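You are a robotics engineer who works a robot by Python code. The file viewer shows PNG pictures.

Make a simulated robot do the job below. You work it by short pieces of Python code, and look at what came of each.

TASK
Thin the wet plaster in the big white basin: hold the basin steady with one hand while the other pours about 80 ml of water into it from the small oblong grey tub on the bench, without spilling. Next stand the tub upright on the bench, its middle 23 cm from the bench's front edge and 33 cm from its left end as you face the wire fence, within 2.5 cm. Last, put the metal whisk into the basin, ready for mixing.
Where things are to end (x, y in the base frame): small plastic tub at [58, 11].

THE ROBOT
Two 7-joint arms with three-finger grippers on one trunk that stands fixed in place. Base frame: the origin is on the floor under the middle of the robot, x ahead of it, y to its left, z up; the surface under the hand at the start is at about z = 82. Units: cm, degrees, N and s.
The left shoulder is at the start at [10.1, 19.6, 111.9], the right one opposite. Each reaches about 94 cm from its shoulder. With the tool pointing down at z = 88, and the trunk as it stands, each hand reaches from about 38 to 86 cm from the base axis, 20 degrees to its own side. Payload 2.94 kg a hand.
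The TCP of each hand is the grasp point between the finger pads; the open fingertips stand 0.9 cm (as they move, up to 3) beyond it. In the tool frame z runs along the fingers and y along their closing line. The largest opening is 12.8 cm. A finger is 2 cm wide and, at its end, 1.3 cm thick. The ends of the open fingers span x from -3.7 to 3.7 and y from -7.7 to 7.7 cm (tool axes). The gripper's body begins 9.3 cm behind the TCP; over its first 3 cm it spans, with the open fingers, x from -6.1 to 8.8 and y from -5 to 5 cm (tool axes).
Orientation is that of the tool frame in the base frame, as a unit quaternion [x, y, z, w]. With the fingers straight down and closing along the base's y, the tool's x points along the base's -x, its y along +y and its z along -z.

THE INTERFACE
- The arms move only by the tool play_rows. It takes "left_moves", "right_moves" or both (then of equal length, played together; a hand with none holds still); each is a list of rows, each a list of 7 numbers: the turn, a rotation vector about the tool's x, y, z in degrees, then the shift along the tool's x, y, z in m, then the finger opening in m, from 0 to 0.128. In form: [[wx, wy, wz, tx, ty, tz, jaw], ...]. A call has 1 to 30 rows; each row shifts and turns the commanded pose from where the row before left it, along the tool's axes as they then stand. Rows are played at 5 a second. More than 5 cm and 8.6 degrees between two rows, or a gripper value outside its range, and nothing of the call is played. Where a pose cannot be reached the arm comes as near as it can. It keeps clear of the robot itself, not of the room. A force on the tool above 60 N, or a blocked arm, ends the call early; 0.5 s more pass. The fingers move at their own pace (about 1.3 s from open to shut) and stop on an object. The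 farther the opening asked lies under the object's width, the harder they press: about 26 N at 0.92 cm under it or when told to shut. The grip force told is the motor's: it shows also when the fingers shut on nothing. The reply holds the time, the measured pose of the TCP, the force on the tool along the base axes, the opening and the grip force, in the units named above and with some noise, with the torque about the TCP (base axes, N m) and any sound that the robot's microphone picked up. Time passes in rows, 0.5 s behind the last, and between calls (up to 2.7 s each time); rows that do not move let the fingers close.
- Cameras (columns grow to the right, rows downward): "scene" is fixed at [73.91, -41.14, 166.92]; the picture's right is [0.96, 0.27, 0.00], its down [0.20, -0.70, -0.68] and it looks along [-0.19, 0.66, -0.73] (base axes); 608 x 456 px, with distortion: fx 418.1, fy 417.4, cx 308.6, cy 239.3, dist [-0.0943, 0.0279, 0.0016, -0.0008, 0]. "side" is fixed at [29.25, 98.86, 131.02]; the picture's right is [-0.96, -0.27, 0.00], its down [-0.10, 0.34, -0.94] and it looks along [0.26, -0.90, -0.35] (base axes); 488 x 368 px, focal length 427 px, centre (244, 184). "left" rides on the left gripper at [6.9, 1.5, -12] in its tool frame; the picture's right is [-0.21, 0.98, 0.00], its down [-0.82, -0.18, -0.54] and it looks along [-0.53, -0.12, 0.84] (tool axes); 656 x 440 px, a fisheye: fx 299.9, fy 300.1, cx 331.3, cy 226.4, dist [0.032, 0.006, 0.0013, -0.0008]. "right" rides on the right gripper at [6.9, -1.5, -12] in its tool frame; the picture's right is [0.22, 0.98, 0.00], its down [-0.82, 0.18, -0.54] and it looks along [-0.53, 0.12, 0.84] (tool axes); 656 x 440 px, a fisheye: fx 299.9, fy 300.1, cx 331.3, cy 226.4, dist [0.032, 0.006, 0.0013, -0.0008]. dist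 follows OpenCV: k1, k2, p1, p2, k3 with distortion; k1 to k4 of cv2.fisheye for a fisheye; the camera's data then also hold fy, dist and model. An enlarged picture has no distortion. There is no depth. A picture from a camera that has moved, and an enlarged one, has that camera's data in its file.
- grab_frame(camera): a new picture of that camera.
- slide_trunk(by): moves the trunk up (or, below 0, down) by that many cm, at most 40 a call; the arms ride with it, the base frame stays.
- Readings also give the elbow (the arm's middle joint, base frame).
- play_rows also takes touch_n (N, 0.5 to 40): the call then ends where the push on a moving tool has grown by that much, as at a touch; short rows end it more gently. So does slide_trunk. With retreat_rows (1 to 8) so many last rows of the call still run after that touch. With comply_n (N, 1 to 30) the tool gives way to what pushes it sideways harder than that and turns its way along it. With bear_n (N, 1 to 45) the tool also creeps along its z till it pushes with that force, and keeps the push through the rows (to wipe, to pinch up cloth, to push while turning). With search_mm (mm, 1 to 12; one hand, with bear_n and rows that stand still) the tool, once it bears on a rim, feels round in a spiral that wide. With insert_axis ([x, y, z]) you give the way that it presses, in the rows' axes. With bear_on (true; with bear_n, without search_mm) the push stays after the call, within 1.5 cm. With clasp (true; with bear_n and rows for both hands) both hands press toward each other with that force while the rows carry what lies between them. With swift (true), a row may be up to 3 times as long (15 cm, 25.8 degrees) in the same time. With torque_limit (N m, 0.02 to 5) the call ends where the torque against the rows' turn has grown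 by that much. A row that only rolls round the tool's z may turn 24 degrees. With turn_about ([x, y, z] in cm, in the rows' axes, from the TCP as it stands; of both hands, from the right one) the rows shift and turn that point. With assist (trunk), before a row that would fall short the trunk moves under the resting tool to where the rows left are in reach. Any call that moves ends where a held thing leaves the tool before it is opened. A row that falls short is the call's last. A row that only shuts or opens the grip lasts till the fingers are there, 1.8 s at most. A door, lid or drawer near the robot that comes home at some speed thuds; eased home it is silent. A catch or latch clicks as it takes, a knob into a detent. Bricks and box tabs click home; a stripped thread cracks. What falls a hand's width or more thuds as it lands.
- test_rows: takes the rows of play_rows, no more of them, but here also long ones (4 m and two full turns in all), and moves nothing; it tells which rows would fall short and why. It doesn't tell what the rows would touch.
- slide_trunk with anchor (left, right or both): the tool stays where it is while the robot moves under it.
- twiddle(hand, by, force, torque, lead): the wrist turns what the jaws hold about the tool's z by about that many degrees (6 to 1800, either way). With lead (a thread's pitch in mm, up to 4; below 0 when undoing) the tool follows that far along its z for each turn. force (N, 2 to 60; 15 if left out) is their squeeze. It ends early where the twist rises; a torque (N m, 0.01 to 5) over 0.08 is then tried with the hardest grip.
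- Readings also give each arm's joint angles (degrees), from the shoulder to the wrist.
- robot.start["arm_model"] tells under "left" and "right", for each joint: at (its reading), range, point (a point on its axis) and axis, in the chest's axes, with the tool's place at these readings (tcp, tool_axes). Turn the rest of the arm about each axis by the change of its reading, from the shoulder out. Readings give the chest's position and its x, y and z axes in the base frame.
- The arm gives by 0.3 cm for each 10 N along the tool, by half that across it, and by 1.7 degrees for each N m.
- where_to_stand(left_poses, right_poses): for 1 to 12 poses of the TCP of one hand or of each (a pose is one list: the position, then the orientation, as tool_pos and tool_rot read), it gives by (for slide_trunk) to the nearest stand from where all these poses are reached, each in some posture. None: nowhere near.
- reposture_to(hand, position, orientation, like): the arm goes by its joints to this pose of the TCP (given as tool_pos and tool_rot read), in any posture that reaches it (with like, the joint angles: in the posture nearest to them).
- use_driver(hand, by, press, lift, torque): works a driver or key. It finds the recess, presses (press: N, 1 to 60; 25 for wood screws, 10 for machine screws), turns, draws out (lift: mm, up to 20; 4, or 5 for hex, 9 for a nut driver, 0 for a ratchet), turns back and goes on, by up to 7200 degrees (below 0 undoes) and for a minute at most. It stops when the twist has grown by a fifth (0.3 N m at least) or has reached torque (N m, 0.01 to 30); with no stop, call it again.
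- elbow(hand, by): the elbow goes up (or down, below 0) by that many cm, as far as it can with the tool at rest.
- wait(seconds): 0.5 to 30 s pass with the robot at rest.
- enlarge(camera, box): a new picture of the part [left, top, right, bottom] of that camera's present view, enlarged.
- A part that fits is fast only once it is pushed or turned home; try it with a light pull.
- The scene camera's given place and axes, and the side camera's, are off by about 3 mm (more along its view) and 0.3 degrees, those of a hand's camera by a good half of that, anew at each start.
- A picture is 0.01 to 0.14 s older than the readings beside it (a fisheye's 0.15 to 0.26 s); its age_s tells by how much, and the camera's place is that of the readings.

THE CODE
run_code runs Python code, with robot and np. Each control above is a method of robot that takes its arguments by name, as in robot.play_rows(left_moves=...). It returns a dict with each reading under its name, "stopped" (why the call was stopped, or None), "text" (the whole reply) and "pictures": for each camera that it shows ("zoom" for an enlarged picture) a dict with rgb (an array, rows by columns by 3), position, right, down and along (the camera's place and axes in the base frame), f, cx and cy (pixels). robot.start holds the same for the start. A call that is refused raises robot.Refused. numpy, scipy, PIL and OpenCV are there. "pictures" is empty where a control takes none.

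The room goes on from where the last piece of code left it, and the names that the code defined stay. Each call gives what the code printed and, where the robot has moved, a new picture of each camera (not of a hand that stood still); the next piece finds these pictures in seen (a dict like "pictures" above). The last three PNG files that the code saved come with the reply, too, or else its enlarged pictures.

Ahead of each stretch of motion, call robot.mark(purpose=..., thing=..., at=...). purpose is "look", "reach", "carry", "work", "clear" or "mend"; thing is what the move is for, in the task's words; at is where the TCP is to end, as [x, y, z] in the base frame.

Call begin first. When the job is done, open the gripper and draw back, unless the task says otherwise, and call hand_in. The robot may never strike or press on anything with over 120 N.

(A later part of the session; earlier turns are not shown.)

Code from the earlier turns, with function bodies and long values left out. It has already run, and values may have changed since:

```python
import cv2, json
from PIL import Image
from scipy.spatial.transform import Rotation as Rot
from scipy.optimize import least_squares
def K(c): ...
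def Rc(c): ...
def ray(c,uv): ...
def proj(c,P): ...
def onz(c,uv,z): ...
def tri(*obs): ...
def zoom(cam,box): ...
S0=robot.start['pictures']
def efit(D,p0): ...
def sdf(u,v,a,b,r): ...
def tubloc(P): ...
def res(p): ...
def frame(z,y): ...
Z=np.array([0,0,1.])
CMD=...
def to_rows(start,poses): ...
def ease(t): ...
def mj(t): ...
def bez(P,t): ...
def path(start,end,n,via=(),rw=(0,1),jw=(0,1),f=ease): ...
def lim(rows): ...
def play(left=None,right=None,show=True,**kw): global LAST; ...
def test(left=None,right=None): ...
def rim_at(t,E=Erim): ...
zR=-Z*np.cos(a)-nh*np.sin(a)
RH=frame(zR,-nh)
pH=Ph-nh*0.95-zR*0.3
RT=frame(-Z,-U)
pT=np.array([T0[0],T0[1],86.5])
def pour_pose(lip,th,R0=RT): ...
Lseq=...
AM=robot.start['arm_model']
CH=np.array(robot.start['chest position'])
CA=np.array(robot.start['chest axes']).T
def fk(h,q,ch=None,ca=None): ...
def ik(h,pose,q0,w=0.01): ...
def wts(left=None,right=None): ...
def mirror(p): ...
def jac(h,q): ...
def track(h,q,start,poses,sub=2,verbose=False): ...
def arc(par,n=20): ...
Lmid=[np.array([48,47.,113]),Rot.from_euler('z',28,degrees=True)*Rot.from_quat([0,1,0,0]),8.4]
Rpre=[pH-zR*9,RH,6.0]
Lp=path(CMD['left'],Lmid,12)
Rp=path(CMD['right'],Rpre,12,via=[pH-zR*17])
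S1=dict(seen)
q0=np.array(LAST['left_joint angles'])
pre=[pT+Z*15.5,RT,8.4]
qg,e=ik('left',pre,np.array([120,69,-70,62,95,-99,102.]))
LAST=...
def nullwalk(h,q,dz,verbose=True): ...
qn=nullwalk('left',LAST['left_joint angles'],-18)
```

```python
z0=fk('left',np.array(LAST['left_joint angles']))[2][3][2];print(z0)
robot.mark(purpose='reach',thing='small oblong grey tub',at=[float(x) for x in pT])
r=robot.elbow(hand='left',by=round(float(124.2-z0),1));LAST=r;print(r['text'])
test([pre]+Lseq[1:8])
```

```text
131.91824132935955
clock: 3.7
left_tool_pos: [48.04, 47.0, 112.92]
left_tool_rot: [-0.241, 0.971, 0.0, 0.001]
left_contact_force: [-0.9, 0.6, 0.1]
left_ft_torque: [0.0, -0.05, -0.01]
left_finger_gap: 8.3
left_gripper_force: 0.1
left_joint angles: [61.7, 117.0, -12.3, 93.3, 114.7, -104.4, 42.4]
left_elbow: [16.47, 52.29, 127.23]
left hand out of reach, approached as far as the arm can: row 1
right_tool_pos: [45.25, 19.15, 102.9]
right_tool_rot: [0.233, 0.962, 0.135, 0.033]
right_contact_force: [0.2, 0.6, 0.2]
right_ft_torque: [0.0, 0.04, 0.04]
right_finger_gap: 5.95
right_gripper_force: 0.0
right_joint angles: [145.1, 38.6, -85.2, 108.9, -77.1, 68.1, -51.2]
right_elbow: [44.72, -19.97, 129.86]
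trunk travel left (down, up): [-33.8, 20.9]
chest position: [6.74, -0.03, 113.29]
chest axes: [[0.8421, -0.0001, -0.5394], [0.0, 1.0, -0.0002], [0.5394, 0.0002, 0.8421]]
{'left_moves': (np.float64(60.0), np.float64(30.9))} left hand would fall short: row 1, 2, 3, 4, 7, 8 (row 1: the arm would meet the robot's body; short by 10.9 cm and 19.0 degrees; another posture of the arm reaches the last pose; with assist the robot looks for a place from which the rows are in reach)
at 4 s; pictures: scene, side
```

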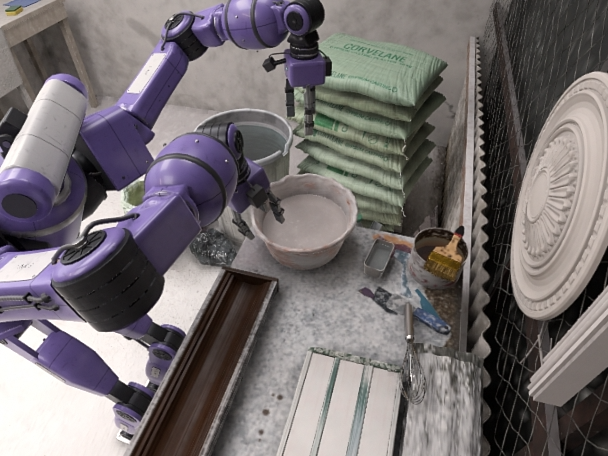

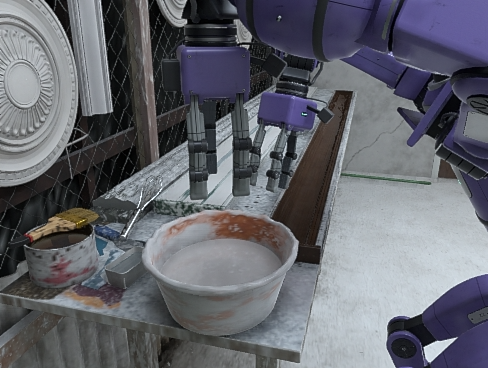

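```python
ok=[]
for via in ([[48,49,104],[58,48,101]],[[48,52,104],[58,52,101]],[[46,52,102],[54,54,100]],[[48,58,104],[60,58,101]],[[44,56,102],[54,60,100]],[[48,66,104],[62,62,101]],[[48,47,101],[55,42,101]],[[42,62,100],[50,64,98]],[[44,75,104],[60,72,100]]):
  for rw in ((0,1),(.4,1)):
    ps=path(CMD['left'],pre,14,via=via,rw=rw)
    t=robot.test_rows(left_moves=to_rows(CMD['left'],ps+Lseq[1:8]))['text']
    print(via,rw,t[:110])
```

```text
[[48, 49, 104], [58, 48, 101]] (0, 1) left hand would fall short: row 10, 11, 12, 13, 14, 15, 16, 17, 20, 21 (row 10: the arm would meet the robot's
[[48, 49, 104], [58, 48, 101]] (0.4, 1) left hand would fall short: row 10, 11, 12, 13, 14, 15, 16, 17, 20, 21 (row 10: the arm would meet the robot's
[[48, 52, 104], [58, 52, 101]] (0, 1) left hand would fall short: row 10, 11, 12, 13, 14, 15, 16, 17, 20, 21 (row 10: the arm would meet the robot's
[[48, 52, 104], [58, 52, 101]] (0.4, 1) left hand would fall short: row 10, 11, 12, 13, 14, 15, 16, 17, 20, 21 (row 10: the arm would meet the robot's
[[46, 52, 102], [54, 54, 100]] (0, 1) left hand would fall short: row 11, 12, 13, 14, 15, 16, 17, 20, 21 (row 11: the arm would meet the robot's bod
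[[46, 52, 102], [54, 54, 100]] (0.4, 1) left hand would fall short: row 11, 12, 13, 14, 15, 16, 17, 20, 21 (row 11: the arm would meet the robot's bod
[[48, 58, 104], [60, 58, 101]] (0, 1) left hand would fall short: row 10, 11, 12, 13, 14, 15, 16, 17, 20, 21 (row 10: the arm would meet the robot's
[[48, 58, 104], [60, 58, 101]] (0.4, 1) left hand would fall short: row 10, 11, 12, 13, 14, 15, 16, 17, 20, 21 (row 10: the arm would meet the robot's
[[44, 56, 102], [54, 60, 100]] (0, 1) left hand would fall short: row 11, 12, 13, 14, 15, 16, 17, 20, 21 (row 11: the arm would meet the robot's bod
[[44, 56, 102], [54, 60, 100]] (0.4, 1) left hand would fall short: row 11, 12, 13, 14, 15, 16, 17, 20, 21 (row 11: the arm would meet the robot's bod
[[48, 66, 104], [62, 62, 101]] (0, 1) left hand would fall short: row 9, 10, 11, 12, 13, 14, 15, 16, 17, 20, 21 (row 9: the arm would meet the robot
[[48, 66, 104], [62, 62, 101]] (0.4, 1) left hand would fall short: row 9, 10, 11, 12, 13, 14, 15, 16, 17, 20, 21 (row 9: the arm would meet the robot
[[48, 47, 101], [55, 42, 101]] (0, 1) left hand would fall short: row 11, 12, 13, 14, 15, 16, 17, 20, 21 (row 11: the arm would meet the robot's bod
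[[48, 47, 101], [55, 42, 101]] (0.4, 1) left hand would fall short: row 11, 12, 13, 14, 15, 16, 17, 20, 21 (row 11: the arm would meet the robot's bod
[[42, 62, 100], [50, 64, 98]] (0, 1) left hand would fall short: row 11, 12, 13, 14, 15, 16, 17, 20, 21 (row 11: the arm would meet the robot's bod
[[42, 62, 100], [50, 64, 98]] (0.4, 1) left hand would fall short: row 11, 12, 13, 14, 15, 16, 17, 20, 21 (row 11: the arm would meet the robot's bod
[[44, 75, 104], [60, 72, 100]] (0, 1) left hand would fall short: row 8, 9, 10, 11, 12, 13, 14, 15, 16, 17, 20, 21 (row 8: the arm would meet the ro
[[44, 75, 104], [60, 72, 100]] (0.4, 1) left hand would fall short: row 8, 9, 10, 11, 12, 13, 14, 15, 16, 17, 20, 21 (row 8: the arm would meet the ro
at 4 s; pictures: scene, side
```

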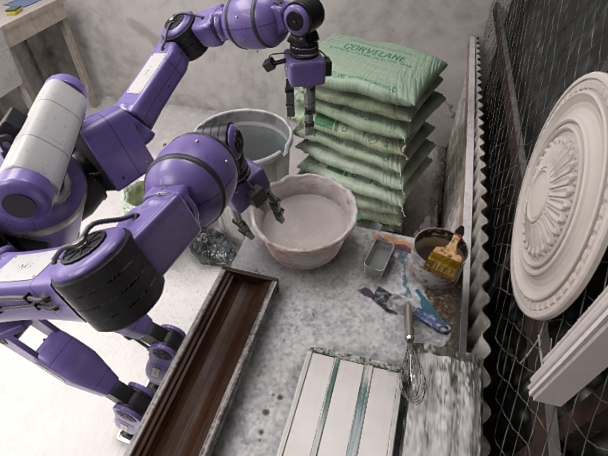

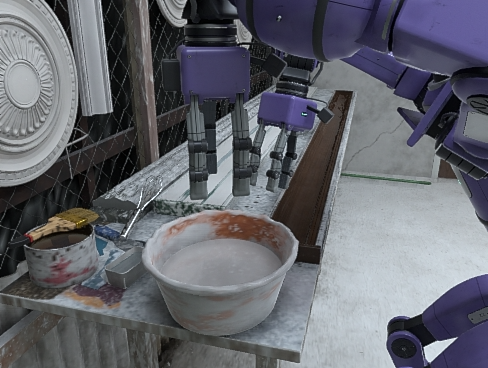

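```python
robot.mark(purpose='reach',thing='small oblong grey tub',at=[float(x) for x in pT])
q0=np.array(LAST['left_joint angles'])
for p,yaw in (([72.4,31.6,105],80.5),([69,34,105],80.5),([68,34,108],80.5),([66,37,107],72),([63,39,108],66),([60,40,109],58),([56,42,111],48)):
    p=np.array(p,float);R=Rot.from_euler('z',yaw,degrees=True)*Rot.from_quat([0,1,0,0])
    q1,e=ik('left',[p,R],np.array([125,85,-78,75,105,-98,yaw+22.]))
    zmin=min(fk('left',q0+(q1-q0)*t)[0][2] for t in np.linspace(0,1,11))
    try:
        r=robot.reposture_to(hand='left',position=[float(x) for x in p],orientation=[float(x) for x in R.as_quat()],like=[float(x) for x in q1])
        print(p,q1,r['text']);CMD['left']=[p,R,8.4];LAST=r;break
    except robot.Refused as ex: print(p,q1,zmin,ex)
```

```text
[ 72.4  31.6 105. ] [127.49  69.25 -80.73  59.86 100.27 -99.38 100.16] 101.60328709147495 it found no way there; nothing moved
[ 69.  34. 105.] [126.3   76.65 -79.86  69.37 101.2  -99.14 102.29] 102.76132049441588 it found no way there; nothing moved
[ 68.  34. 108.] [ 128.95   77.53  -79.19   69.84  101.63 -102.39  102.8 ] 104.75663603498913 it found no way there; nothing moved
[ 66.  37. 107.] [ 127.1    82.63  -78.94   73.91  101.92 -101.36   92.94] 104.81622838682756 it found no way there; nothing moved
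[ 63.  39. 108.] [ 127.19   88.08  -78.1    79.13  102.83 -102.53   87.08] 106.19738812049839 it found no way there; nothing moved
[ 60.  40. 109.] [ 127.56   92.86  -77.17   84.54  104.01 -103.74   80.18] 107.48949937870344 it found no way there; nothing moved
[ 56.  42. 111.] [ 128.67   98.99  -75.63   89.41  105.44 -106.63   69.84] 109.59923982257932 it found no way there; nothing moved
at 4 s; pictures: scene, side
```

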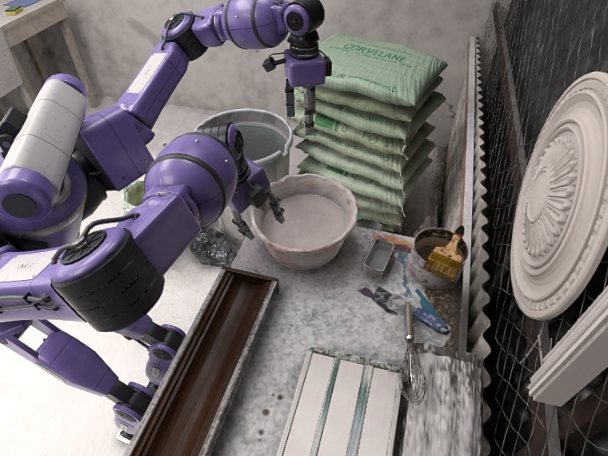

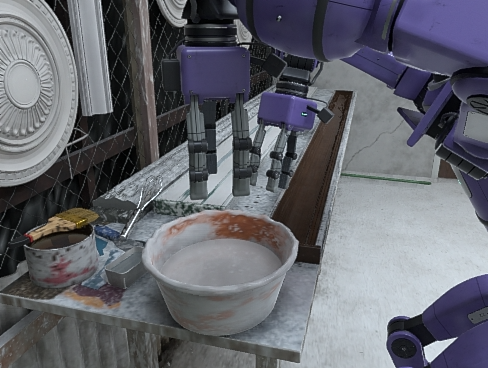

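```python
robot.mark(purpose='reach',thing='small oblong grey tub',at=[float(x) for x in pT])
for p,yaw in (([72.4,31.6,105],80.5),([69,34,105],80.5),([68,33,105],80.5)):
    p=np.array(p,float);R=RT
    try:
        r=robot.reposture_to(hand='left',position=[float(x) for x in p],orientation=[float(x) for x in R.as_quat()])
        print(p,r['text']);CMD['left']=[p,R,8.4];LAST=r;break
    except robot.Refused as ex: print(p,ex)
```

```text
[ 72.4  31.6 105. ] it found no way there; nothing moved
[ 69.  34. 105.] it found no way there; nothing moved
[ 68.  33. 105.] it found no way there; nothing moved
at 4 s; pictures: scene, side
```

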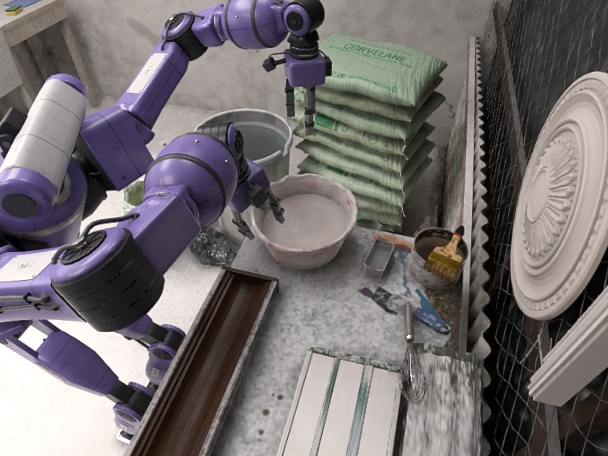

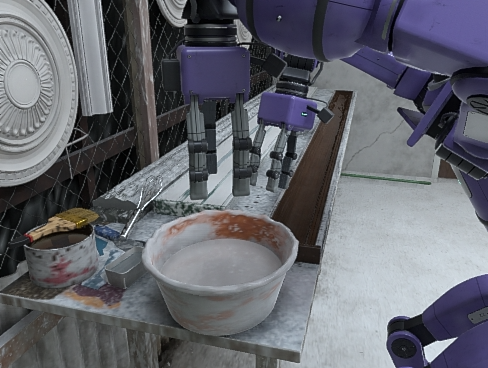

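```python
for h,a in (('right',-40),('right',-100),('left',100),('left',160),('left',-120)):
    print(h,a,robot.test_rows(**{h+'_moves':[[0,0,a,0,0,0,.06]]})['text'][:200])
R1=CMD['left'][1]
for w in ([[30,80,80]],[[30,80,80],[60,62,80]],[[20,70,70],[55,55,70]],[[50,55,85]],[[50,55,70]],[[45,60,60],[60,45,70]],[[35,50,100]],[[25,50,100]],[[20,60,100]],[[38,40,105]],[[35,45,90]]):
    ps=[[np.array(p,float),R1,8.4] for p in w]+[pre]
    print(w,robot.test_rows(left_moves=to_rows(CMD['left'],ps))['text'][:140])
g1=zoom('scene',[0,0,260,240])
```

```text
right -40 every row is in reach
right -100 every row is in reach
left 100 every row is in reach
left 160 every row is in reach
left -120 every row is in reach
[[30, 80, 80]] left hand would fall short: row 2 (row 2: the arm would meet the robot's body; short by 26.7 cm and 21.0 degrees; the last pose is in reach 
[[30, 80, 80], [60, 62, 80]] left hand would fall short: row 2, 3 (row 2: the arm would meet the robot's body; short by 7.6 cm and 0.0 degrees; the last pose is in reach
[[20, 70, 70], [55, 55, 70]] left hand would fall short: row 3 (row 3: the arm would meet the robot's body; short by 31.3 cm and 38.0 degrees; the last pose is in reach 
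[[50, 55, 85]] left hand would fall short: row 2 (row 2: the arm would meet the robot's body; short by 22.8 cm and 33.0 degrees; the last pose is in reach 
[[50, 55, 70]] left hand would fall short: row 2 (row 2: the arm would meet the robot's body; short by 24.7 cm and 28.0 degrees; the last pose is in reach 
[[45, 60, 60], [60, 45, 70]] left hand would fall short: row 3 (row 3: the arm would meet the robot's body; short by 32.0 cm and 45.0 degrees; the last pose is in reach 
[[35, 50, 100]] left hand would fall short: row 1, 2 (row 1: the arm would meet the robot's body; short by 3.0 cm and 0.0 degrees; the last pose is in reach
[[25, 50, 100]] left hand would fall short: row 1, 2 (row 1: the arm would meet the robot's body; short by 16.4 cm and 0.0 degrees; the last pose is in reac
[[20, 60, 100]] left hand would fall short: row 1, 2 (row 1: the arm would meet the robot's body; short by 22.1 cm and 0.0 degrees; the last pose is in reac
[[38, 40, 105]] left hand would fall short: row 1, 2 (row 1: the arm would meet the robot's body; short by 0.6 cm and 0.0 degrees; the last pose is in reach
[[35, 45, 90]] left hand would fall short: row 2 (row 2: the arm would meet the robot's body; short by 20.6 cm and 26.0 degrees; the last pose is in reach
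at 4 s; pictures: scene, side, 384_zoom.png
```

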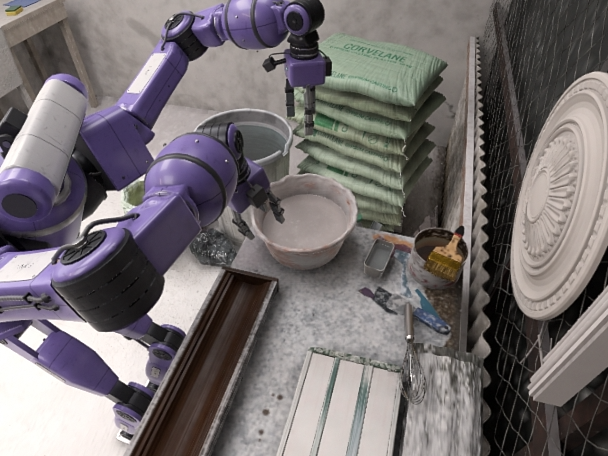

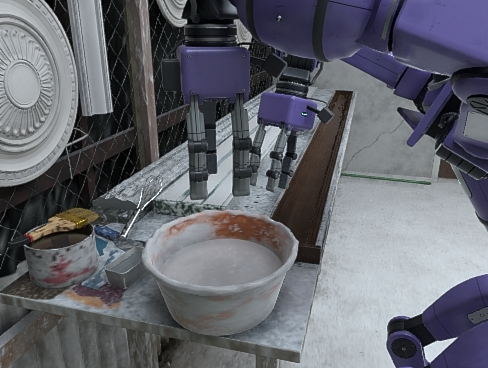

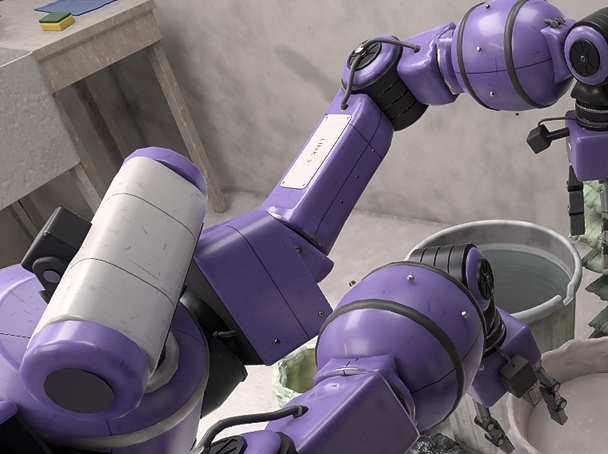

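```python
robot.mark(purpose='reach',thing='small oblong grey tub',at=[float(x) for x in pT])
r=robot.elbow(hand='left',by=-3.2);LAST=r;print(r['text'])
test([pre]+Lseq[1:8])
```

```text
clock: 4.1
left_tool_pos: [48.0, 47.02, 112.89]
left_tool_rot: [-0.241, 0.971, 0.001, 0.0]
left_contact_force: [0.6, 0.0, -0.2]
left_ft_torque: [0.01, 0.0, -0.02]
left_finger_gap: 8.35
left_gripper_force: 0.1
left_joint angles: [61.4, 116.9, -12.1, 93.3, 114.6, -104.5, 42.4]
left_elbow: [16.24, 52.33, 127.06]
left hand out of reach, approached as far as the arm can: row 1
right_tool_pos: [45.25, 19.14, 102.95]
right_tool_rot: [0.233, 0.962, 0.135, 0.033]
right_contact_force: [-0.2, -0.3, 0.0]
right_ft_torque: [0.03, -0.01, 0.0]
right_finger_gap: 5.95
right_gripper_force: 0.2
right_joint angles: [145.2, 38.6, -85.1, 108.9, -77.0, 68.1, -51.2]
right_elbow: [44.72, -19.97, 129.86]
trunk travel left (down, up): [-33.8, 20.9]
chest position: [6.73, -0.04, 113.3]
chest axes: [[0.8422, -0.0001, -0.5392], [0.0, 1.0, -0.0001], [0.5392, 0.0001, 0.8422]]
{'left_moves': (np.float64(60.0), np.float64(30.9))} left hand would fall short: row 1, 2, 3, 4, 7, 8 (row 1: the arm would meet the robot's body; short by 10.9 cm and 19.0 degrees; another posture of the arm reaches the last pose; with assist the robot looks for a place from which the rows are in reach)
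at 4 s; pictures: scene, side
```

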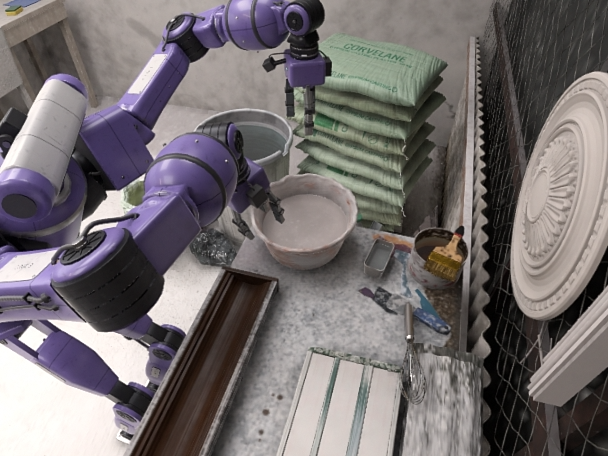

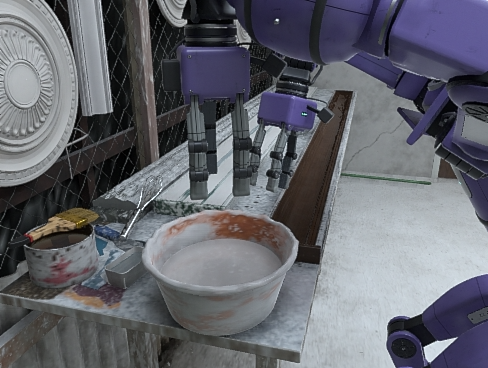

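```python
robot.mark(purpose='reach',thing='small oblong grey tub',at=[float(x) for x in pT])
q0=np.array(LAST['left_joint angles'])
for p,yaw,seed in (([72.4,31.6,102],80.5,[108,62,-42,61,75,-111,100]),([66,39,102],70,[97,74,-35,74,80,-111,92]),([62,44,102],62,[87,83,-28,80,85,-110,82]),([58,49,102],55,[74,91,-20,82,89,-109,72]),([55,52.5,102],50,[62,98,-15,83,95,-105,62]),([56,55,99],50,[55,92,-12,78,90,-103,60])):
    p=np.array(p,float);R=Rot.from_euler('z',yaw,degrees=True)*Rot.from_quat([0,1,0,0])
    q1,e=ik('left',[p,R],np.array(seed,float))
    zmin=min(fk('left',q0+(q1-q0)*t)[0][2] for t in np.linspace(0,1,11))
    if zmin<98.5: print('skip',p,zmin);continue
    try:
        r=robot.reposture_to(hand='left',position=[float(x) for x in p],orientation=[float(x) for x in R.as_quat()],like=[float(x) for x in q1])
        print(p,q1,r['text']);CMD['left']=[p,R,8.4];LAST=r;test([pre]+Lseq[1:8]);break
    except robot.Refused as ex: print(p,q1,round(zmin,1),ex)
```

```text
[ 72.4  31.6 102. ] [ 106.77   62.8   -41.92   61.59   75.87 -111.99  100.49] 101.5 it found no way there; nothing moved
[ 66.  39. 102.] [  95.73   75.75  -34.77   74.67   81.78 -112.62   89.58] 102.0 it found no way there; nothing moved
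[ 62.  44. 102.] [  87.     83.42  -28.68   79.18   85.25 -111.66   78.48] 102.0 it found no way there; nothing moved
[ 58.  49. 102.] [  75.11   90.65  -20.13   81.39   88.84 -109.65   66.8 ] 102.0 it found no way there; nothing moved
[ 55.   52.5 102. ] [  63.9    97.6   -14.64   82.02   94.16 -105.21   57.63] 102.0 it found no way there; nothing moved
[56. 55. 99.] [  61.22   93.24  -11.47   77.19   88.58 -105.06   53.1 ] clock: 5.6
left_tool_pos: [55.87, 54.98, 99.0]
left_tool_rot: [-0.422, 0.907, -0.001, -0.003]
left_contact_force: [0.7, 0.2, -0.4]
left_ft_torque: [0.01, 0.0, -0.01]
left_finger_gap: 8.35
left_gripper_force: 0.1
left_joint angles: [61.1, 92.5, -10.5, 77.0, 87.9, -105.8, 53.1]
left_elbow: [23.66, 53.5, 113.73]
right_tool_pos: [45.23, 19.13, 102.97]
right_tool_rot: [0.233, 0.962, 0.135, 0.033]
right_contact_force: [0.5, 0.3, 0.5]
right_ft_torque: [0.01, -0.01, 0.0]
right_finger_gap: 5.95
right_gripper_force: 0.1
right_joint angles: [145.1, 38.6, -85.2, 108.9, -77.1, 68.1, -51.2]
right_elbow: [44.72, -19.97, 129.86]
trunk travel left (down, up): [-33.8, 20.9]
chest position: [6.71, -0.06, 113.31]
chest axes: [[0.8424, 0.0, -0.5389], [0.0, 1.0, 0.0001], [0.5389, -0.0001, 0.8424]]
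{'left_moves': (np.float64(60.0), np.float64(28.7))} left hand would fall short: row 1, 2, 3, 4, 5, 8 (row 1: the arm would meet the robot's body; short by 28.0 cm and 29.0 degrees; another posture of the arm reaches the last pose; with assist the robot looks for a place from which the rows are in reach)
at 6 s; pictures: scene, left, side
```

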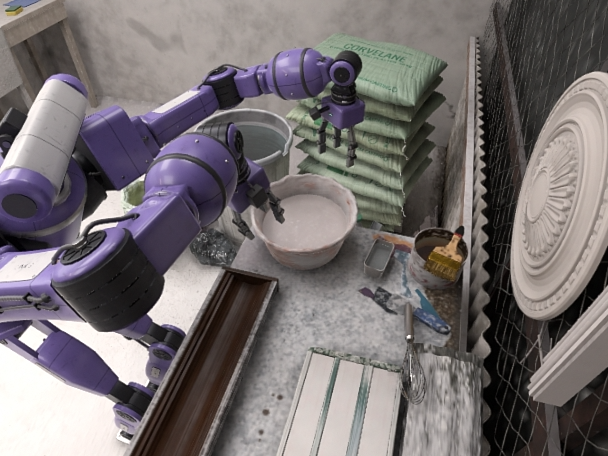

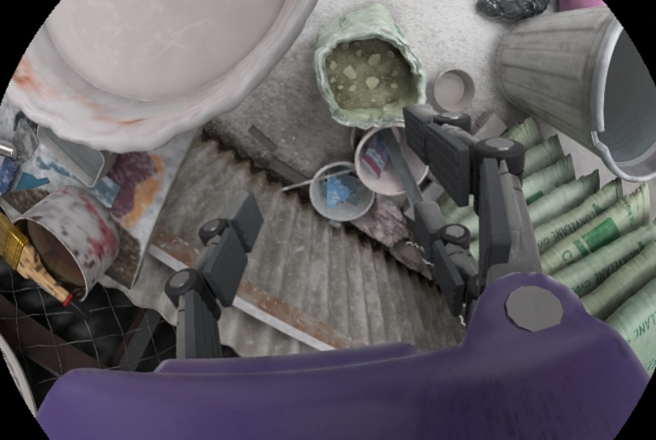

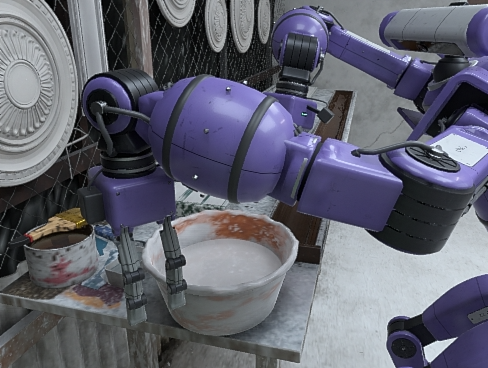

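```python
S2=dict(seen)
def ikc(h,pose,q0,lo=None,hi=None,w=None,ch=None,ca=None):
    l,u=np.array(AM[h]['range']).T.copy()
    for k,v in (lo or {}).items(): l[k]=v
    for k,v in (hi or {}).items(): u[k]=v
    w=np.full(7,.005) if w is None else np.array(w);q0=np.array(q0,float)
    def res(q):
        p,R,_=fk(h,q,ch,ca);return np.r_[p-pose[0],(R*pose[1].inv()).as_rotvec(degrees=True)*.5,w*(q-q0)]
    s=least_squares(res,np.clip(q0,l+.01,u-.01),bounds=(l,u));return s.x,np.linalg.norm(s.fun[:6])
for up in (0,5,10,15,20):
  for dz in (0,4,8,12,15.5):
    q,e=ikc('left',[pT+Z*(dz-up),RT],[20,50,0,60,50,-110,100],w=[.01]+[.0005]*6);print(up,dz,np.round(q),round(e,2))
g1=zoom('scene',[10,60,150,190]);g2=zoom('side',[370,0,488,160])
```

```text
0 0 [  83.   44.   -6.   65.   40. -115.   90.] 0.02
0 4 [  87.   50.  -14.   65.   50. -115.   94.] 0.02
0 8 [  93.   54.  -21.   65.   58. -115.   97.] 0.02
0 12 [  98.   58.  -29.   63.   65. -115.   99.] 0.02
0 15.5 [ 104.   61.  -35.   62.   70. -115.   99.] 0.03
5 0 [  80.   39.   -0.   63.   31. -112.   86.] 0.02
5 4 [  82.   42.   -4.   65.   36. -115.   88.] 0.02
5 8 [  86.   48.  -12.   65.   48. -115.   93.] 0.02
5 12 [  91.   53.  -20.   65.   56. -115.   97.] 0.02
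5 15.5 [  96.   57.  -26.   64.   63. -115.   98.] 0.02
10 0 [  77.   37.   -0.   60.   29. -107.   84.] 0.01
10 4 [  79.   38.   -0.   63.   31. -111.   85.] 0.01
10 8 [  82.   40.   -1.   64.   33. -115.   87.] 0.02
10 12 [  85.   47.  -10.   65.   45. -115.   92.] 0.02
10 15.5 [  89.   52.  -17.   65.   53. -115.   96.] 0.02
15 0 [  76.   35.   -0.   55.   28. -100.   83.] 0.02
15 4 [  77.   36.   -0.   59.   29. -105.   84.] 0.02
15 8 [  79.   38.   -0.   62.   31. -110.   85.] 0.01
15 12 [  81.   39.   -0.   64.   32. -114.   86.] 0.02
15 15.5 [  84.   45.   -7.   65.   41. -115.   91.] 0.02
20 0 [ 75.  33.  -0.  49.  26. -93.  81.] 0.02
20 4 [ 75.  34.  -0.  54.  27. -99.  82.] 0.02
20 8 [  76.   36.   -0.   59.   29. -104.   84.] 0.02
20 12 [  78.   37.   -0.   62.   30. -109.   85.] 0.01
20 15.5 [  80.   39.   -0.   63.   31. -113.   86.] 0.02
at 6 s; pictures: 397_zoom.png, 398_zoom.png
```

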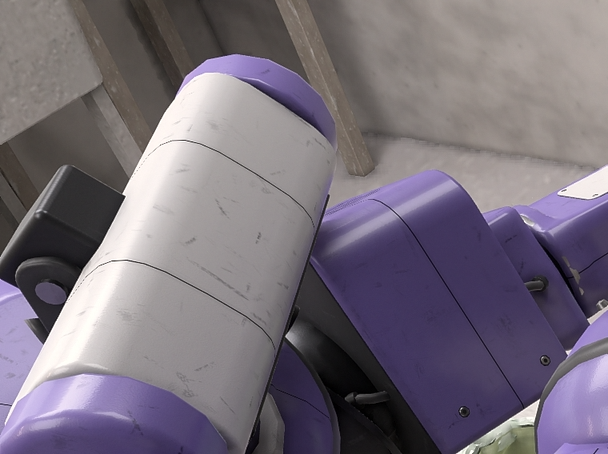

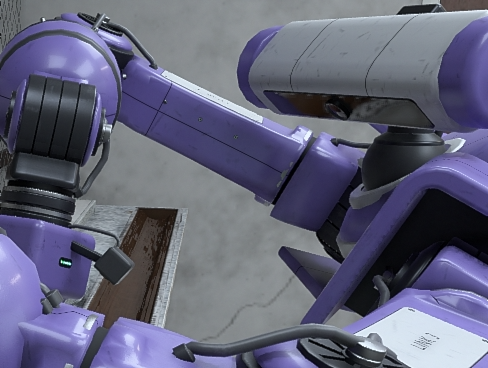

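```python
robot.mark(purpose='reach',thing='small oblong grey tub',at=[float(x) for x in pT])
r=robot.slide_trunk(by=13,anchor='both');LAST=r;print(r['text'])
test([pre]+Lseq[1:8]);test(None,[[pH,RH,6]])
```

```text
clock: 6.4
left_tool_pos: [56.0, 54.89, 98.84]
left_tool_rot: [-0.423, 0.906, -0.001, -0.001]
left_contact_force: [-0.7, -0.2, 0.1]
left_ft_torque: [0.0, -0.02, -0.02]
left_finger_gap: 8.34
left_gripper_force: 0.2
left_joint angles: [61.0, 92.5, -11.3, 77.0, 87.9, -105.2, 53.1]
left_elbow: [23.13, 53.94, 114.17]
right_tool_pos: [45.23, 19.13, 102.92]
right_tool_rot: [0.233, 0.962, 0.135, 0.033]
right_contact_force: [0.0, -0.1, -0.9]
right_ft_torque: [0.01, 0.04, -0.04]
right_finger_gap: 5.95
right_gripper_force: 0.0
right_joint angles: [144.8, 38.4, -85.4, 109.0, -77.4, 67.8, -51.1]
right_elbow: [44.17, -20.07, 130.14]
right hand out of reach, approached as far as the arm can: row 1
trunk travel left (down, up): [-34.3, 20.4]
chest position: [6.69, -0.01, 113.56]
chest axes: [[0.8439, 0.0, -0.5365], [0.0, 1.0, 0.0], [0.5365, 0.0, 0.8439]]
{'left_moves': (np.float64(60.0), np.float64(28.7))} left hand would fall short: row 1, 2, 3, 4, 5, 8 (row 1: the arm would meet the robot's body; short by 27.5 cm and 29.0 degrees; another posture of the arm reaches the last pose; with assist the robot looks for a place from which the rows are in reach)
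{'right_moves': (np.float64(0.0), np.float64(9.0))} every row is in reach
at 6 s; pictures: scene, side
```

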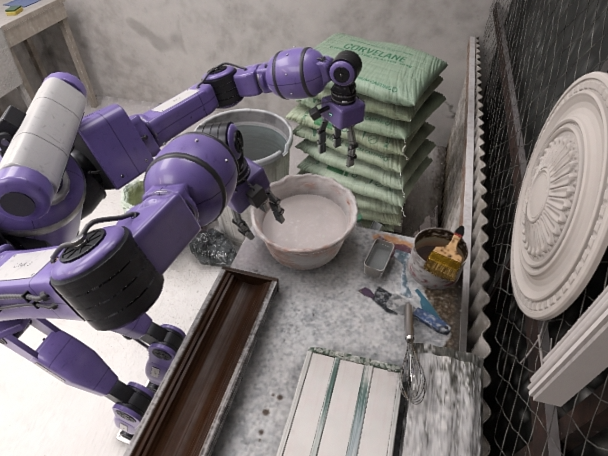

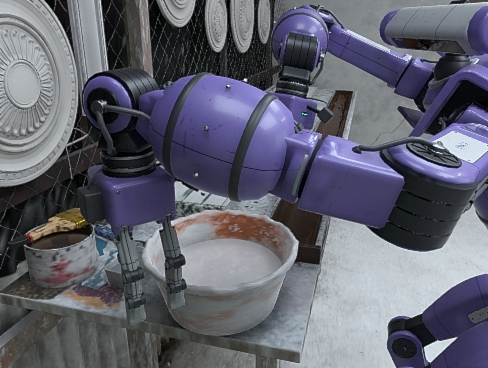

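```python
for h in ('left','right'):
    for d in (1,3,8,15,25):
        ps=[[CMD[h][0]-Z*d,CMD[h][1],CMD[h][2]]]
        print(h,d,robot.test_rows(**{h+'_moves':to_rows(CMD[h],ps)})['text'][:150])
```

```text
left 1 every row is in reach
left 3 every row is in reach
left 8 every row is in reach
left 15 every row is in reach
left 25 every row is in reach
right 1 every row is in reach
right 3 every row is in reach
right 8 every row is in reach
right 15 every row is in reach
right 25 every row is in reach
at 6 s; pictures: scene, side
```

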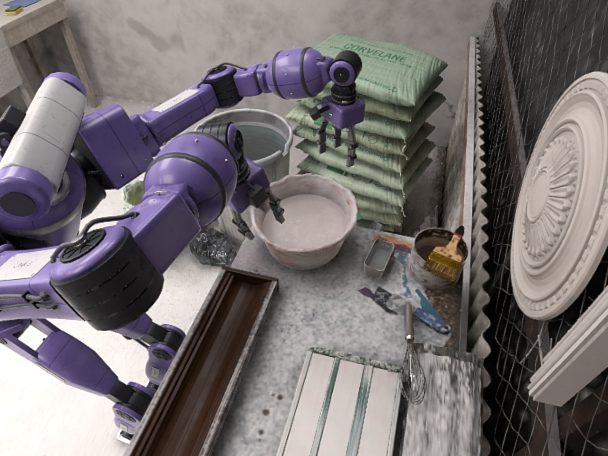

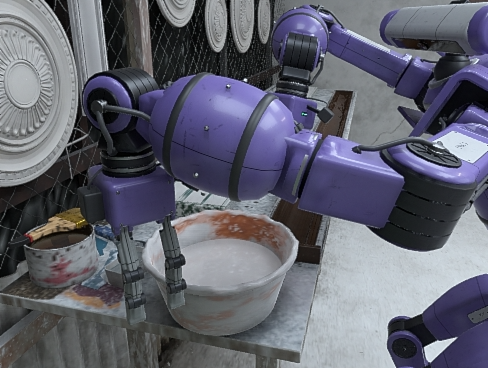

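```python
robot.mark(purpose='reach',thing='small oblong grey tub',at=[float(x) for x in pT])
for anc in ('both','right'):
    rem=LAST['trunk travel left (down, up)'][1]-7.9
    if rem<1: break
    r=robot.slide_trunk(by=round(rem,1),anchor=anc);LAST=r;print(anc,r['text'])
```

```text
both clock: 6.8
left_tool_pos: [56.01, 54.88, 98.88]
left_tool_rot: [-0.423, 0.906, -0.001, -0.001]
left_contact_force: [0.2, 0.2, 0.1]
left_ft_torque: [0.01, 0.03, 0.0]
left_finger_gap: 8.34
left_gripper_force: 0.0
left_joint angles: [61.0, 92.5, -11.2, 77.0, 87.9, -105.2, 53.1]
left_elbow: [23.13, 53.94, 114.17]
right_tool_pos: [45.23, 19.14, 102.95]
right_tool_rot: [0.233, 0.962, 0.135, 0.033]
right_contact_force: [-0.4, -0.9, 0.3]
right_ft_torque: [-0.06, -0.01, 0.03]
right_finger_gap: 5.95
right_gripper_force: 0.1
right_joint angles: [144.8, 38.5, -85.4, 109.0, -77.3, 67.8, -51.1]
right_elbow: [44.17, -20.07, 130.14]
right hand out of reach, approached as far as the arm can: row 1
trunk travel left (down, up): [-34.5, 20.2]
chest position: [6.7, -0.01, 113.55]
chest axes: [[0.8438, 0.0, -0.5366], [0.0, 1.0, 0.0], [0.5366, 0.0, 0.8438]]
right clock: 7.6
left_tool_pos: [56.02, 54.96, 99.05]
left_tool_rot: [-0.423, 0.906, -0.002, -0.001]
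left_contact_force: [-0.6, -0.1, -0.1]
left_ft_torque: [-0.02, 0.01, 0.0]
left_finger_gap: 8.34
left_gripper_force: 0.0
left_joint angles: [61.0, 92.4, -11.3, 77.0, 87.9, -105.2, 53.0]
left_elbow: [23.58, 53.56, 114.11]
right_tool_pos: [45.26, 19.13, 102.96]
right_tool_rot: [0.233, 0.962, 0.135, 0.033]
right_contact_force: [-0.2, 0.0, 0.3]
right_ft_torque: [0.0, -0.01, -0.02]
right_finger_gap: 5.95
right_gripper_force: 0.0
right_joint angles: [144.7, 38.4, -85.5, 109.0, -77.4, 67.7, -51.1]
right_elbow: [44.71, -20.14, 130.15]
right hand out of reach, approached as far as the arm can: row 1
trunk travel left (down, up): [-34.5, 20.2]
chest position: [6.62, 0.08, 113.72]
chest axes: [[0.8446, 0.0, -0.5354], [0.0, 1.0, 0.0], [0.5354, 0.0, 0.8446]]
at 8 s; pictures: scene, side
```

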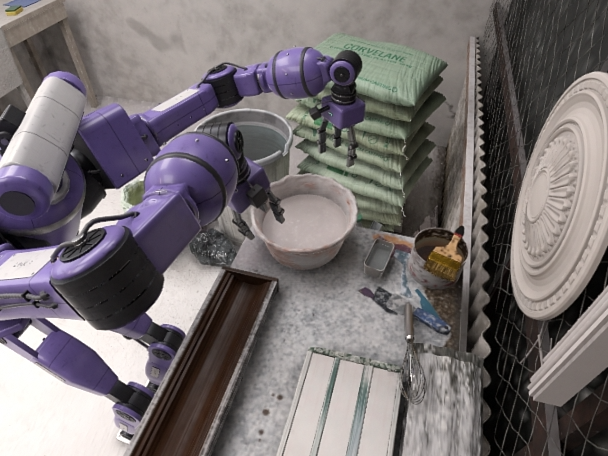

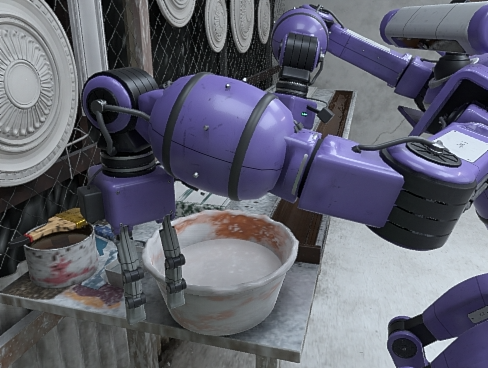

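```python
def sync(r):
    global CH,CA,LAST
    LAST=r;CH=np.array(r['chest position']);CA=np.array(r['chest axes']).T
sync(LAST)
q0=np.array(LAST['left_joint angles'])
for dz in (-2,-4,3): print(dz,np.round(nullwalk('left',q0,dz,False)))
R1=CMD['left'][1]
for p in ([56,55,99],[54,56,99],[52,57,99],[52,58,97],[50,58,95],[56,55,86],[52,58,84],[56,55,83],[58,50,86],[60,45,86]):
    p=np.array(p,float)
    for j2 in (92,80,65,50):
        q,e=ikc('left',[p,R1],[55,j2,-10,80,80,-105,53],w=[.001,.1]+[.001]*5)
        if e<.3: print(p,np.round(q),round(e,2),fk('left',q)[2][3])
g1=zoom('scene',[0,60,150,200])
```

```text
-2 [  59.   89.   -5.   77.   83. -109.   53.]
-4 [  59.   85.    1.   77.   77. -114.   52.]
3 [ 68.  98. -26.  77.  95. -99.  53.]
[56. 55. 99.] [  60.   92.  -10.   77.   87. -106.   53.] 0.0 [ 23.47  53.73 113.91]
[56. 55. 99.] [  59.   83.    3.   77.   75. -115.   52.] 0.06 [ 25.14  52.91 109.23]
[54. 56. 99.] [  50.   92.    1.   79.   87. -107.   53.] 0.0 [ 21.68  54.36 113.25]
[54. 56. 99.] [  52.   84.    9.   80.   77. -115.   51.] 0.09 [ 23.18  53.68 109.13]
[52. 57. 99.] [  41.   92.   11.   81.   87. -107.   52.] 0.0 [ 19.81  54.91 112.89]
[52. 57. 99.] [  45.   85.   16.   82.   78. -115.   51.] 0.11 [ 21.21  54.35 109.05]
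[52. 58. 97.] [  38.   92.   10.   80.   87. -104.   50.] 0.0 [ 19.39  55.03 112.67]
[52. 58. 97.] [  44.   82.   17.   81.   74. -115.   48.] 0.05 [ 21.27  54.12 107.32]
[50. 58. 95.] [  26.   92.   19.   84.   88. -101.   51.] 0.0 [ 16.93  55.59 112.54]
[50. 58. 95.] [  37.   80.   23.   85.   73. -115.   49.] 0.0 [ 19.11  54.47 105.68]
[56. 55. 86.] [ 53.  92. -24.  79.  91. -86.  54.] 0.0 [ 22.36  54.15 112.27]
[56. 55. 86.] [ 47.  80.  -2.  79.  76. -99.  52.] 0.0 [ 22.59  53.33 105.4 ]
[56. 55. 86.] [  50.   65.   16.   79.   55. -114.   45.] 0.0 [24.82 49.88 97.95]
[52. 58. 84.] [ 34.  92.  -7.  81.  90. -84.  51.] 0.0 [ 18.58  55.22 111.5 ]
[52. 58. 84.] [ 34.  80.   8.  81.  76. -97.  49.] 0.0 [ 18.59  54.41 104.75]
[52. 58. 84.] [  41.   65.   22.   82.   56. -112.   42.] 0.0 [20.81 51.05 96.96]
[52. 58. 84.] [  43.   61.   26.   82.   50. -115.   39.] 0.29 [21.67 49.7  95.02]
[56. 55. 83.] [ 55.  92. -31.  79.  92. -81.  54.] 0.0 [ 22.69  54.03 112.13]
[56. 55. 83.] [ 46.  80.  -6.  78.  77. -94.  52.] 0.0 [ 22.34  53.35 105.09]
[56. 55. 83.] [  48.   65.   13.   78.   57. -109.   46.] 0.0 [23.95 50.05 97.47]
[56. 55. 83.] [  50.   58.   21.   79.   45. -115.   40.] 0.21 [25.43 47.52 94.31]
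[58. 50. 86.] [ 66.  92. -38.  84.  92. -84.  61.] 0.0 [ 24.6   53.32 113.3 ]
[58. 50. 86.] [ 54.  80. -10.  83.  78. -98.  60.] 0.0 [ 24.59  52.64 105.9 ]
[58. 50. 86.] [  53.   65.    8.   83.   59. -113.   54.] 0.0 [26.3  49.28 98.26]
[58. 50. 86.] [  54.   62.   12.   83.   54. -115.   52.] 0.29 [26.73 48.32 96.84]
[60. 45. 86.] [ 88.  92. -64.  87.  96. -79.  67.] 0.0 [ 27.54  51.89 115.95]
[60. 45. 86.] [ 62.  80. -22.  85.  80. -96.  67.] 0.0 [ 27.05  51.69 106.91]
[60. 45. 86.] [  58.   65.    0.   85.   62. -111.   61.] 0.0 [28.25 48.48 98.91]
[60. 45. 86.] [  58.   61.    5.   85.   56. -115.   58.] 0.25 [28.79 47.05 96.84]
at 8 s; pictures: 417_zoom.png
```

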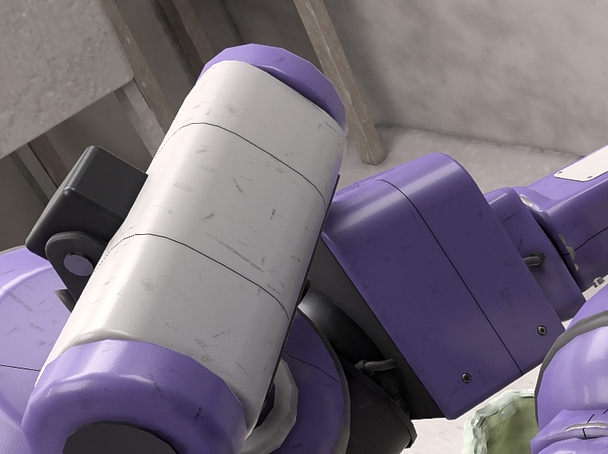

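```python
qr=np.array(LAST['right_joint angles']);ql=np.array(LAST['left_joint angles'])
def j1range(h,pose,q):
    out=[]
    for tgt in (170,-20):
        qq=q.copy();qq,e=ik(h,pose,qq)
        for k in range(3):
            t=qq.copy();t[0]=qq[0]+np.clip(tgt-qq[0],-25,25)
            l,u=np.array(AM[h]['range']).T
            def res(x):
                p,R,_=fk(h,x);return np.r_[p-pose[0],(R*pose[1].inv()).as_rotvec(degrees=True)*.5,np.array([.02]+[.0005]*6)*(x-t)]
            qq=least_squares(res,np.clip(qq,l+.01,u-.01),bounds=(l,u)).x
        out.append(np.round(qq[:2]))
    return out
for p in ([45,19,88],[45,19,78],[45,19,65],[45,19,55],[72.4,-31.6,86.5],[77,-25,86],[72,-25,70],[60,-25,50]):
    ps=[np.array(p,float),RH,6]
    print('R',p,j1range('right',ps,qr),robot.test_rows(right_moves=to_rows(CMD['right'],[ps]))['text'][:150])
for w in ([[56,55,75],[72,32,75]],[[56,55,70],[60,32,70],[72.4,31.6,86.5]],[[50,50,65],[55,25,65],[72.4,31.6,80]],[[56,55,85],[72.4,31.6,86.5]],[[56,55,60],[72,32,65]]):
    ps=[[np.array(p,float),R1,8.4] for p in w]
    print('L',w,np.round(track('left',ql,CMD['left'],ps,sub=5)),robot.test_rows(left_moves=to_rows(CMD['left'],ps))['text'][:170])
```

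```text
R [45, 19, 88] [array([170.,  15.]), array([84., 11.])] every row is in reach
R [45, 19, 78] [array([167.,  -4.]), array([61., -3.])] every row is in reach
R [45, 19, 65] [array([144.,  -5.]), array([55.,  3.])] right hand would fall short: row 1 (row 1: the arm would meet the robot's body; short by 8.1 cm and 0.0 degrees; another posture of the arm reaches th
R [45, 19, 55] [array([126.,  -5.]), array([53.,  4.])] right hand would fall short: row 1 (row 1: the arm would meet the robot's body; short by 19.0 cm and 0.0 degrees; another posture of the arm reaches t
R [72.4, -31.6, 86.5] [array([141.,  65.]), array([76., 47.])] right hand would fall short: row 1 (row 1: the arm would meet the robot's body; short by 9.6 cm and 0.0 degrees; another posture of the arm reaches th
R [77, -25, 86] [array([138.,  53.]), array([85., 38.])] right hand would fall short: row 1 (row 1: the arm would meet the robot's body; short by 14.1 cm and 0.0 degrees; another posture of the arm reaches t
R [72, -25, 70] [array([124.,  51.]), array([68., 34.])] right hand would fall short: row 1 (row 1: the arm would meet the robot's body; short by 25.9 cm and 0.0 degrees; another posture of the arm reaches t
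R [60, -25, 50] [array([100.,  49.]), array([48., 26.])] right hand would fall short: row 1 (row 1: the arm would meet the robot's body; short by 35.2 cm and 0.0 degrees; another posture of the arm reaches t
L [[56, 55, 75], [72, 32, 75]] [ 80.  52. -33.  60.  61. -92.  66.] left hand would fall short: row 2 (row 2: the arm would meet the robot's body; short by 12.9 cm and 0.0 degrees; another posture of the arm reaches the last pose; with as
L [[56, 55, 70], [60, 32, 70], [72.4, 31.6, 86.5]] [  88.   56.  -31.   65.   64. -103.   69.] left hand would fall short: row 3 (row 3: the arm would meet the robot's body; short by 14.5 cm and 0.0 degrees; another posture of the arm reaches the last pose; with as
L [[50, 50, 65], [55, 25, 65], [72.4, 31.6, 80]] [ 83.  53. -31.  62.  61. -98.  67.] left hand would fall short: row 3 (row 3: the arm would meet the robot's body; short by 11.9 cm and 0.0 degrees; another posture of the arm reaches the last pose; with as
L [[56, 55, 85], [72.4, 31.6, 86.5]] [  88.   56.  -32.   65.   65. -103.   69.] left hand would fall short: row 2 (row 2: the arm would meet the robot's body; short by 17.9 cm and 0.0 degrees; another posture of the arm reaches the last pose; with as
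L [[56, 55, 60], [72, 32, 65]] [ 78.  45. -35.  47.  57. -81.  60.] left hand would fall short: row 2 (row 2: the arm would meet the robot's body; short by 11.8 cm and 0.0 degrees; the last pose is in reach with the trunk moved by 5.0 cm;
at 8 s; pictures: scene, side
```

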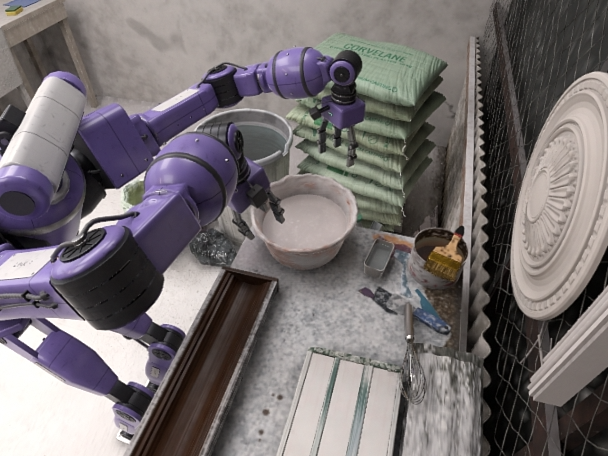

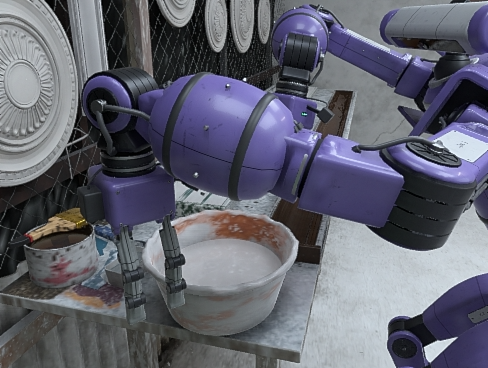

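```python
import glob,os
fs=sorted(glob.glob('*scene*.png'));print(len(fs),fs[:3],fs[-12:]);print(sorted(os.listdir('.'))[-8:])
ims=[S0['scene']['rgb'],S1['scene']['rgb'],S2['scene']['rgb'],seen['scene']['rgb']]
a=np.hstack([cv2.resize(i[50:290,0:160],None,fx=2.4,fy=2.4,interpolation=cv2.INTER_CUBIC) for i in ims])
ims=[S0['side']['rgb'],S1['side']['rgb'],S2['side']['rgb'],seen['side']['rgb']]
b=np.hstack([cv2.resize(i[0:200,328:488],None,fx=2.4,fy=2.4,interpolation=cv2.INTER_CUBIC) for i in ims])
Image.fromarray(np.vstack([a,b])).save('cmp.png')
```

```text
0 [] []
['.link', '.mark', '.new', '.shown', 'now.json', 'pics', 'printed.txt']
at 8 s; pictures: cmp.png
```

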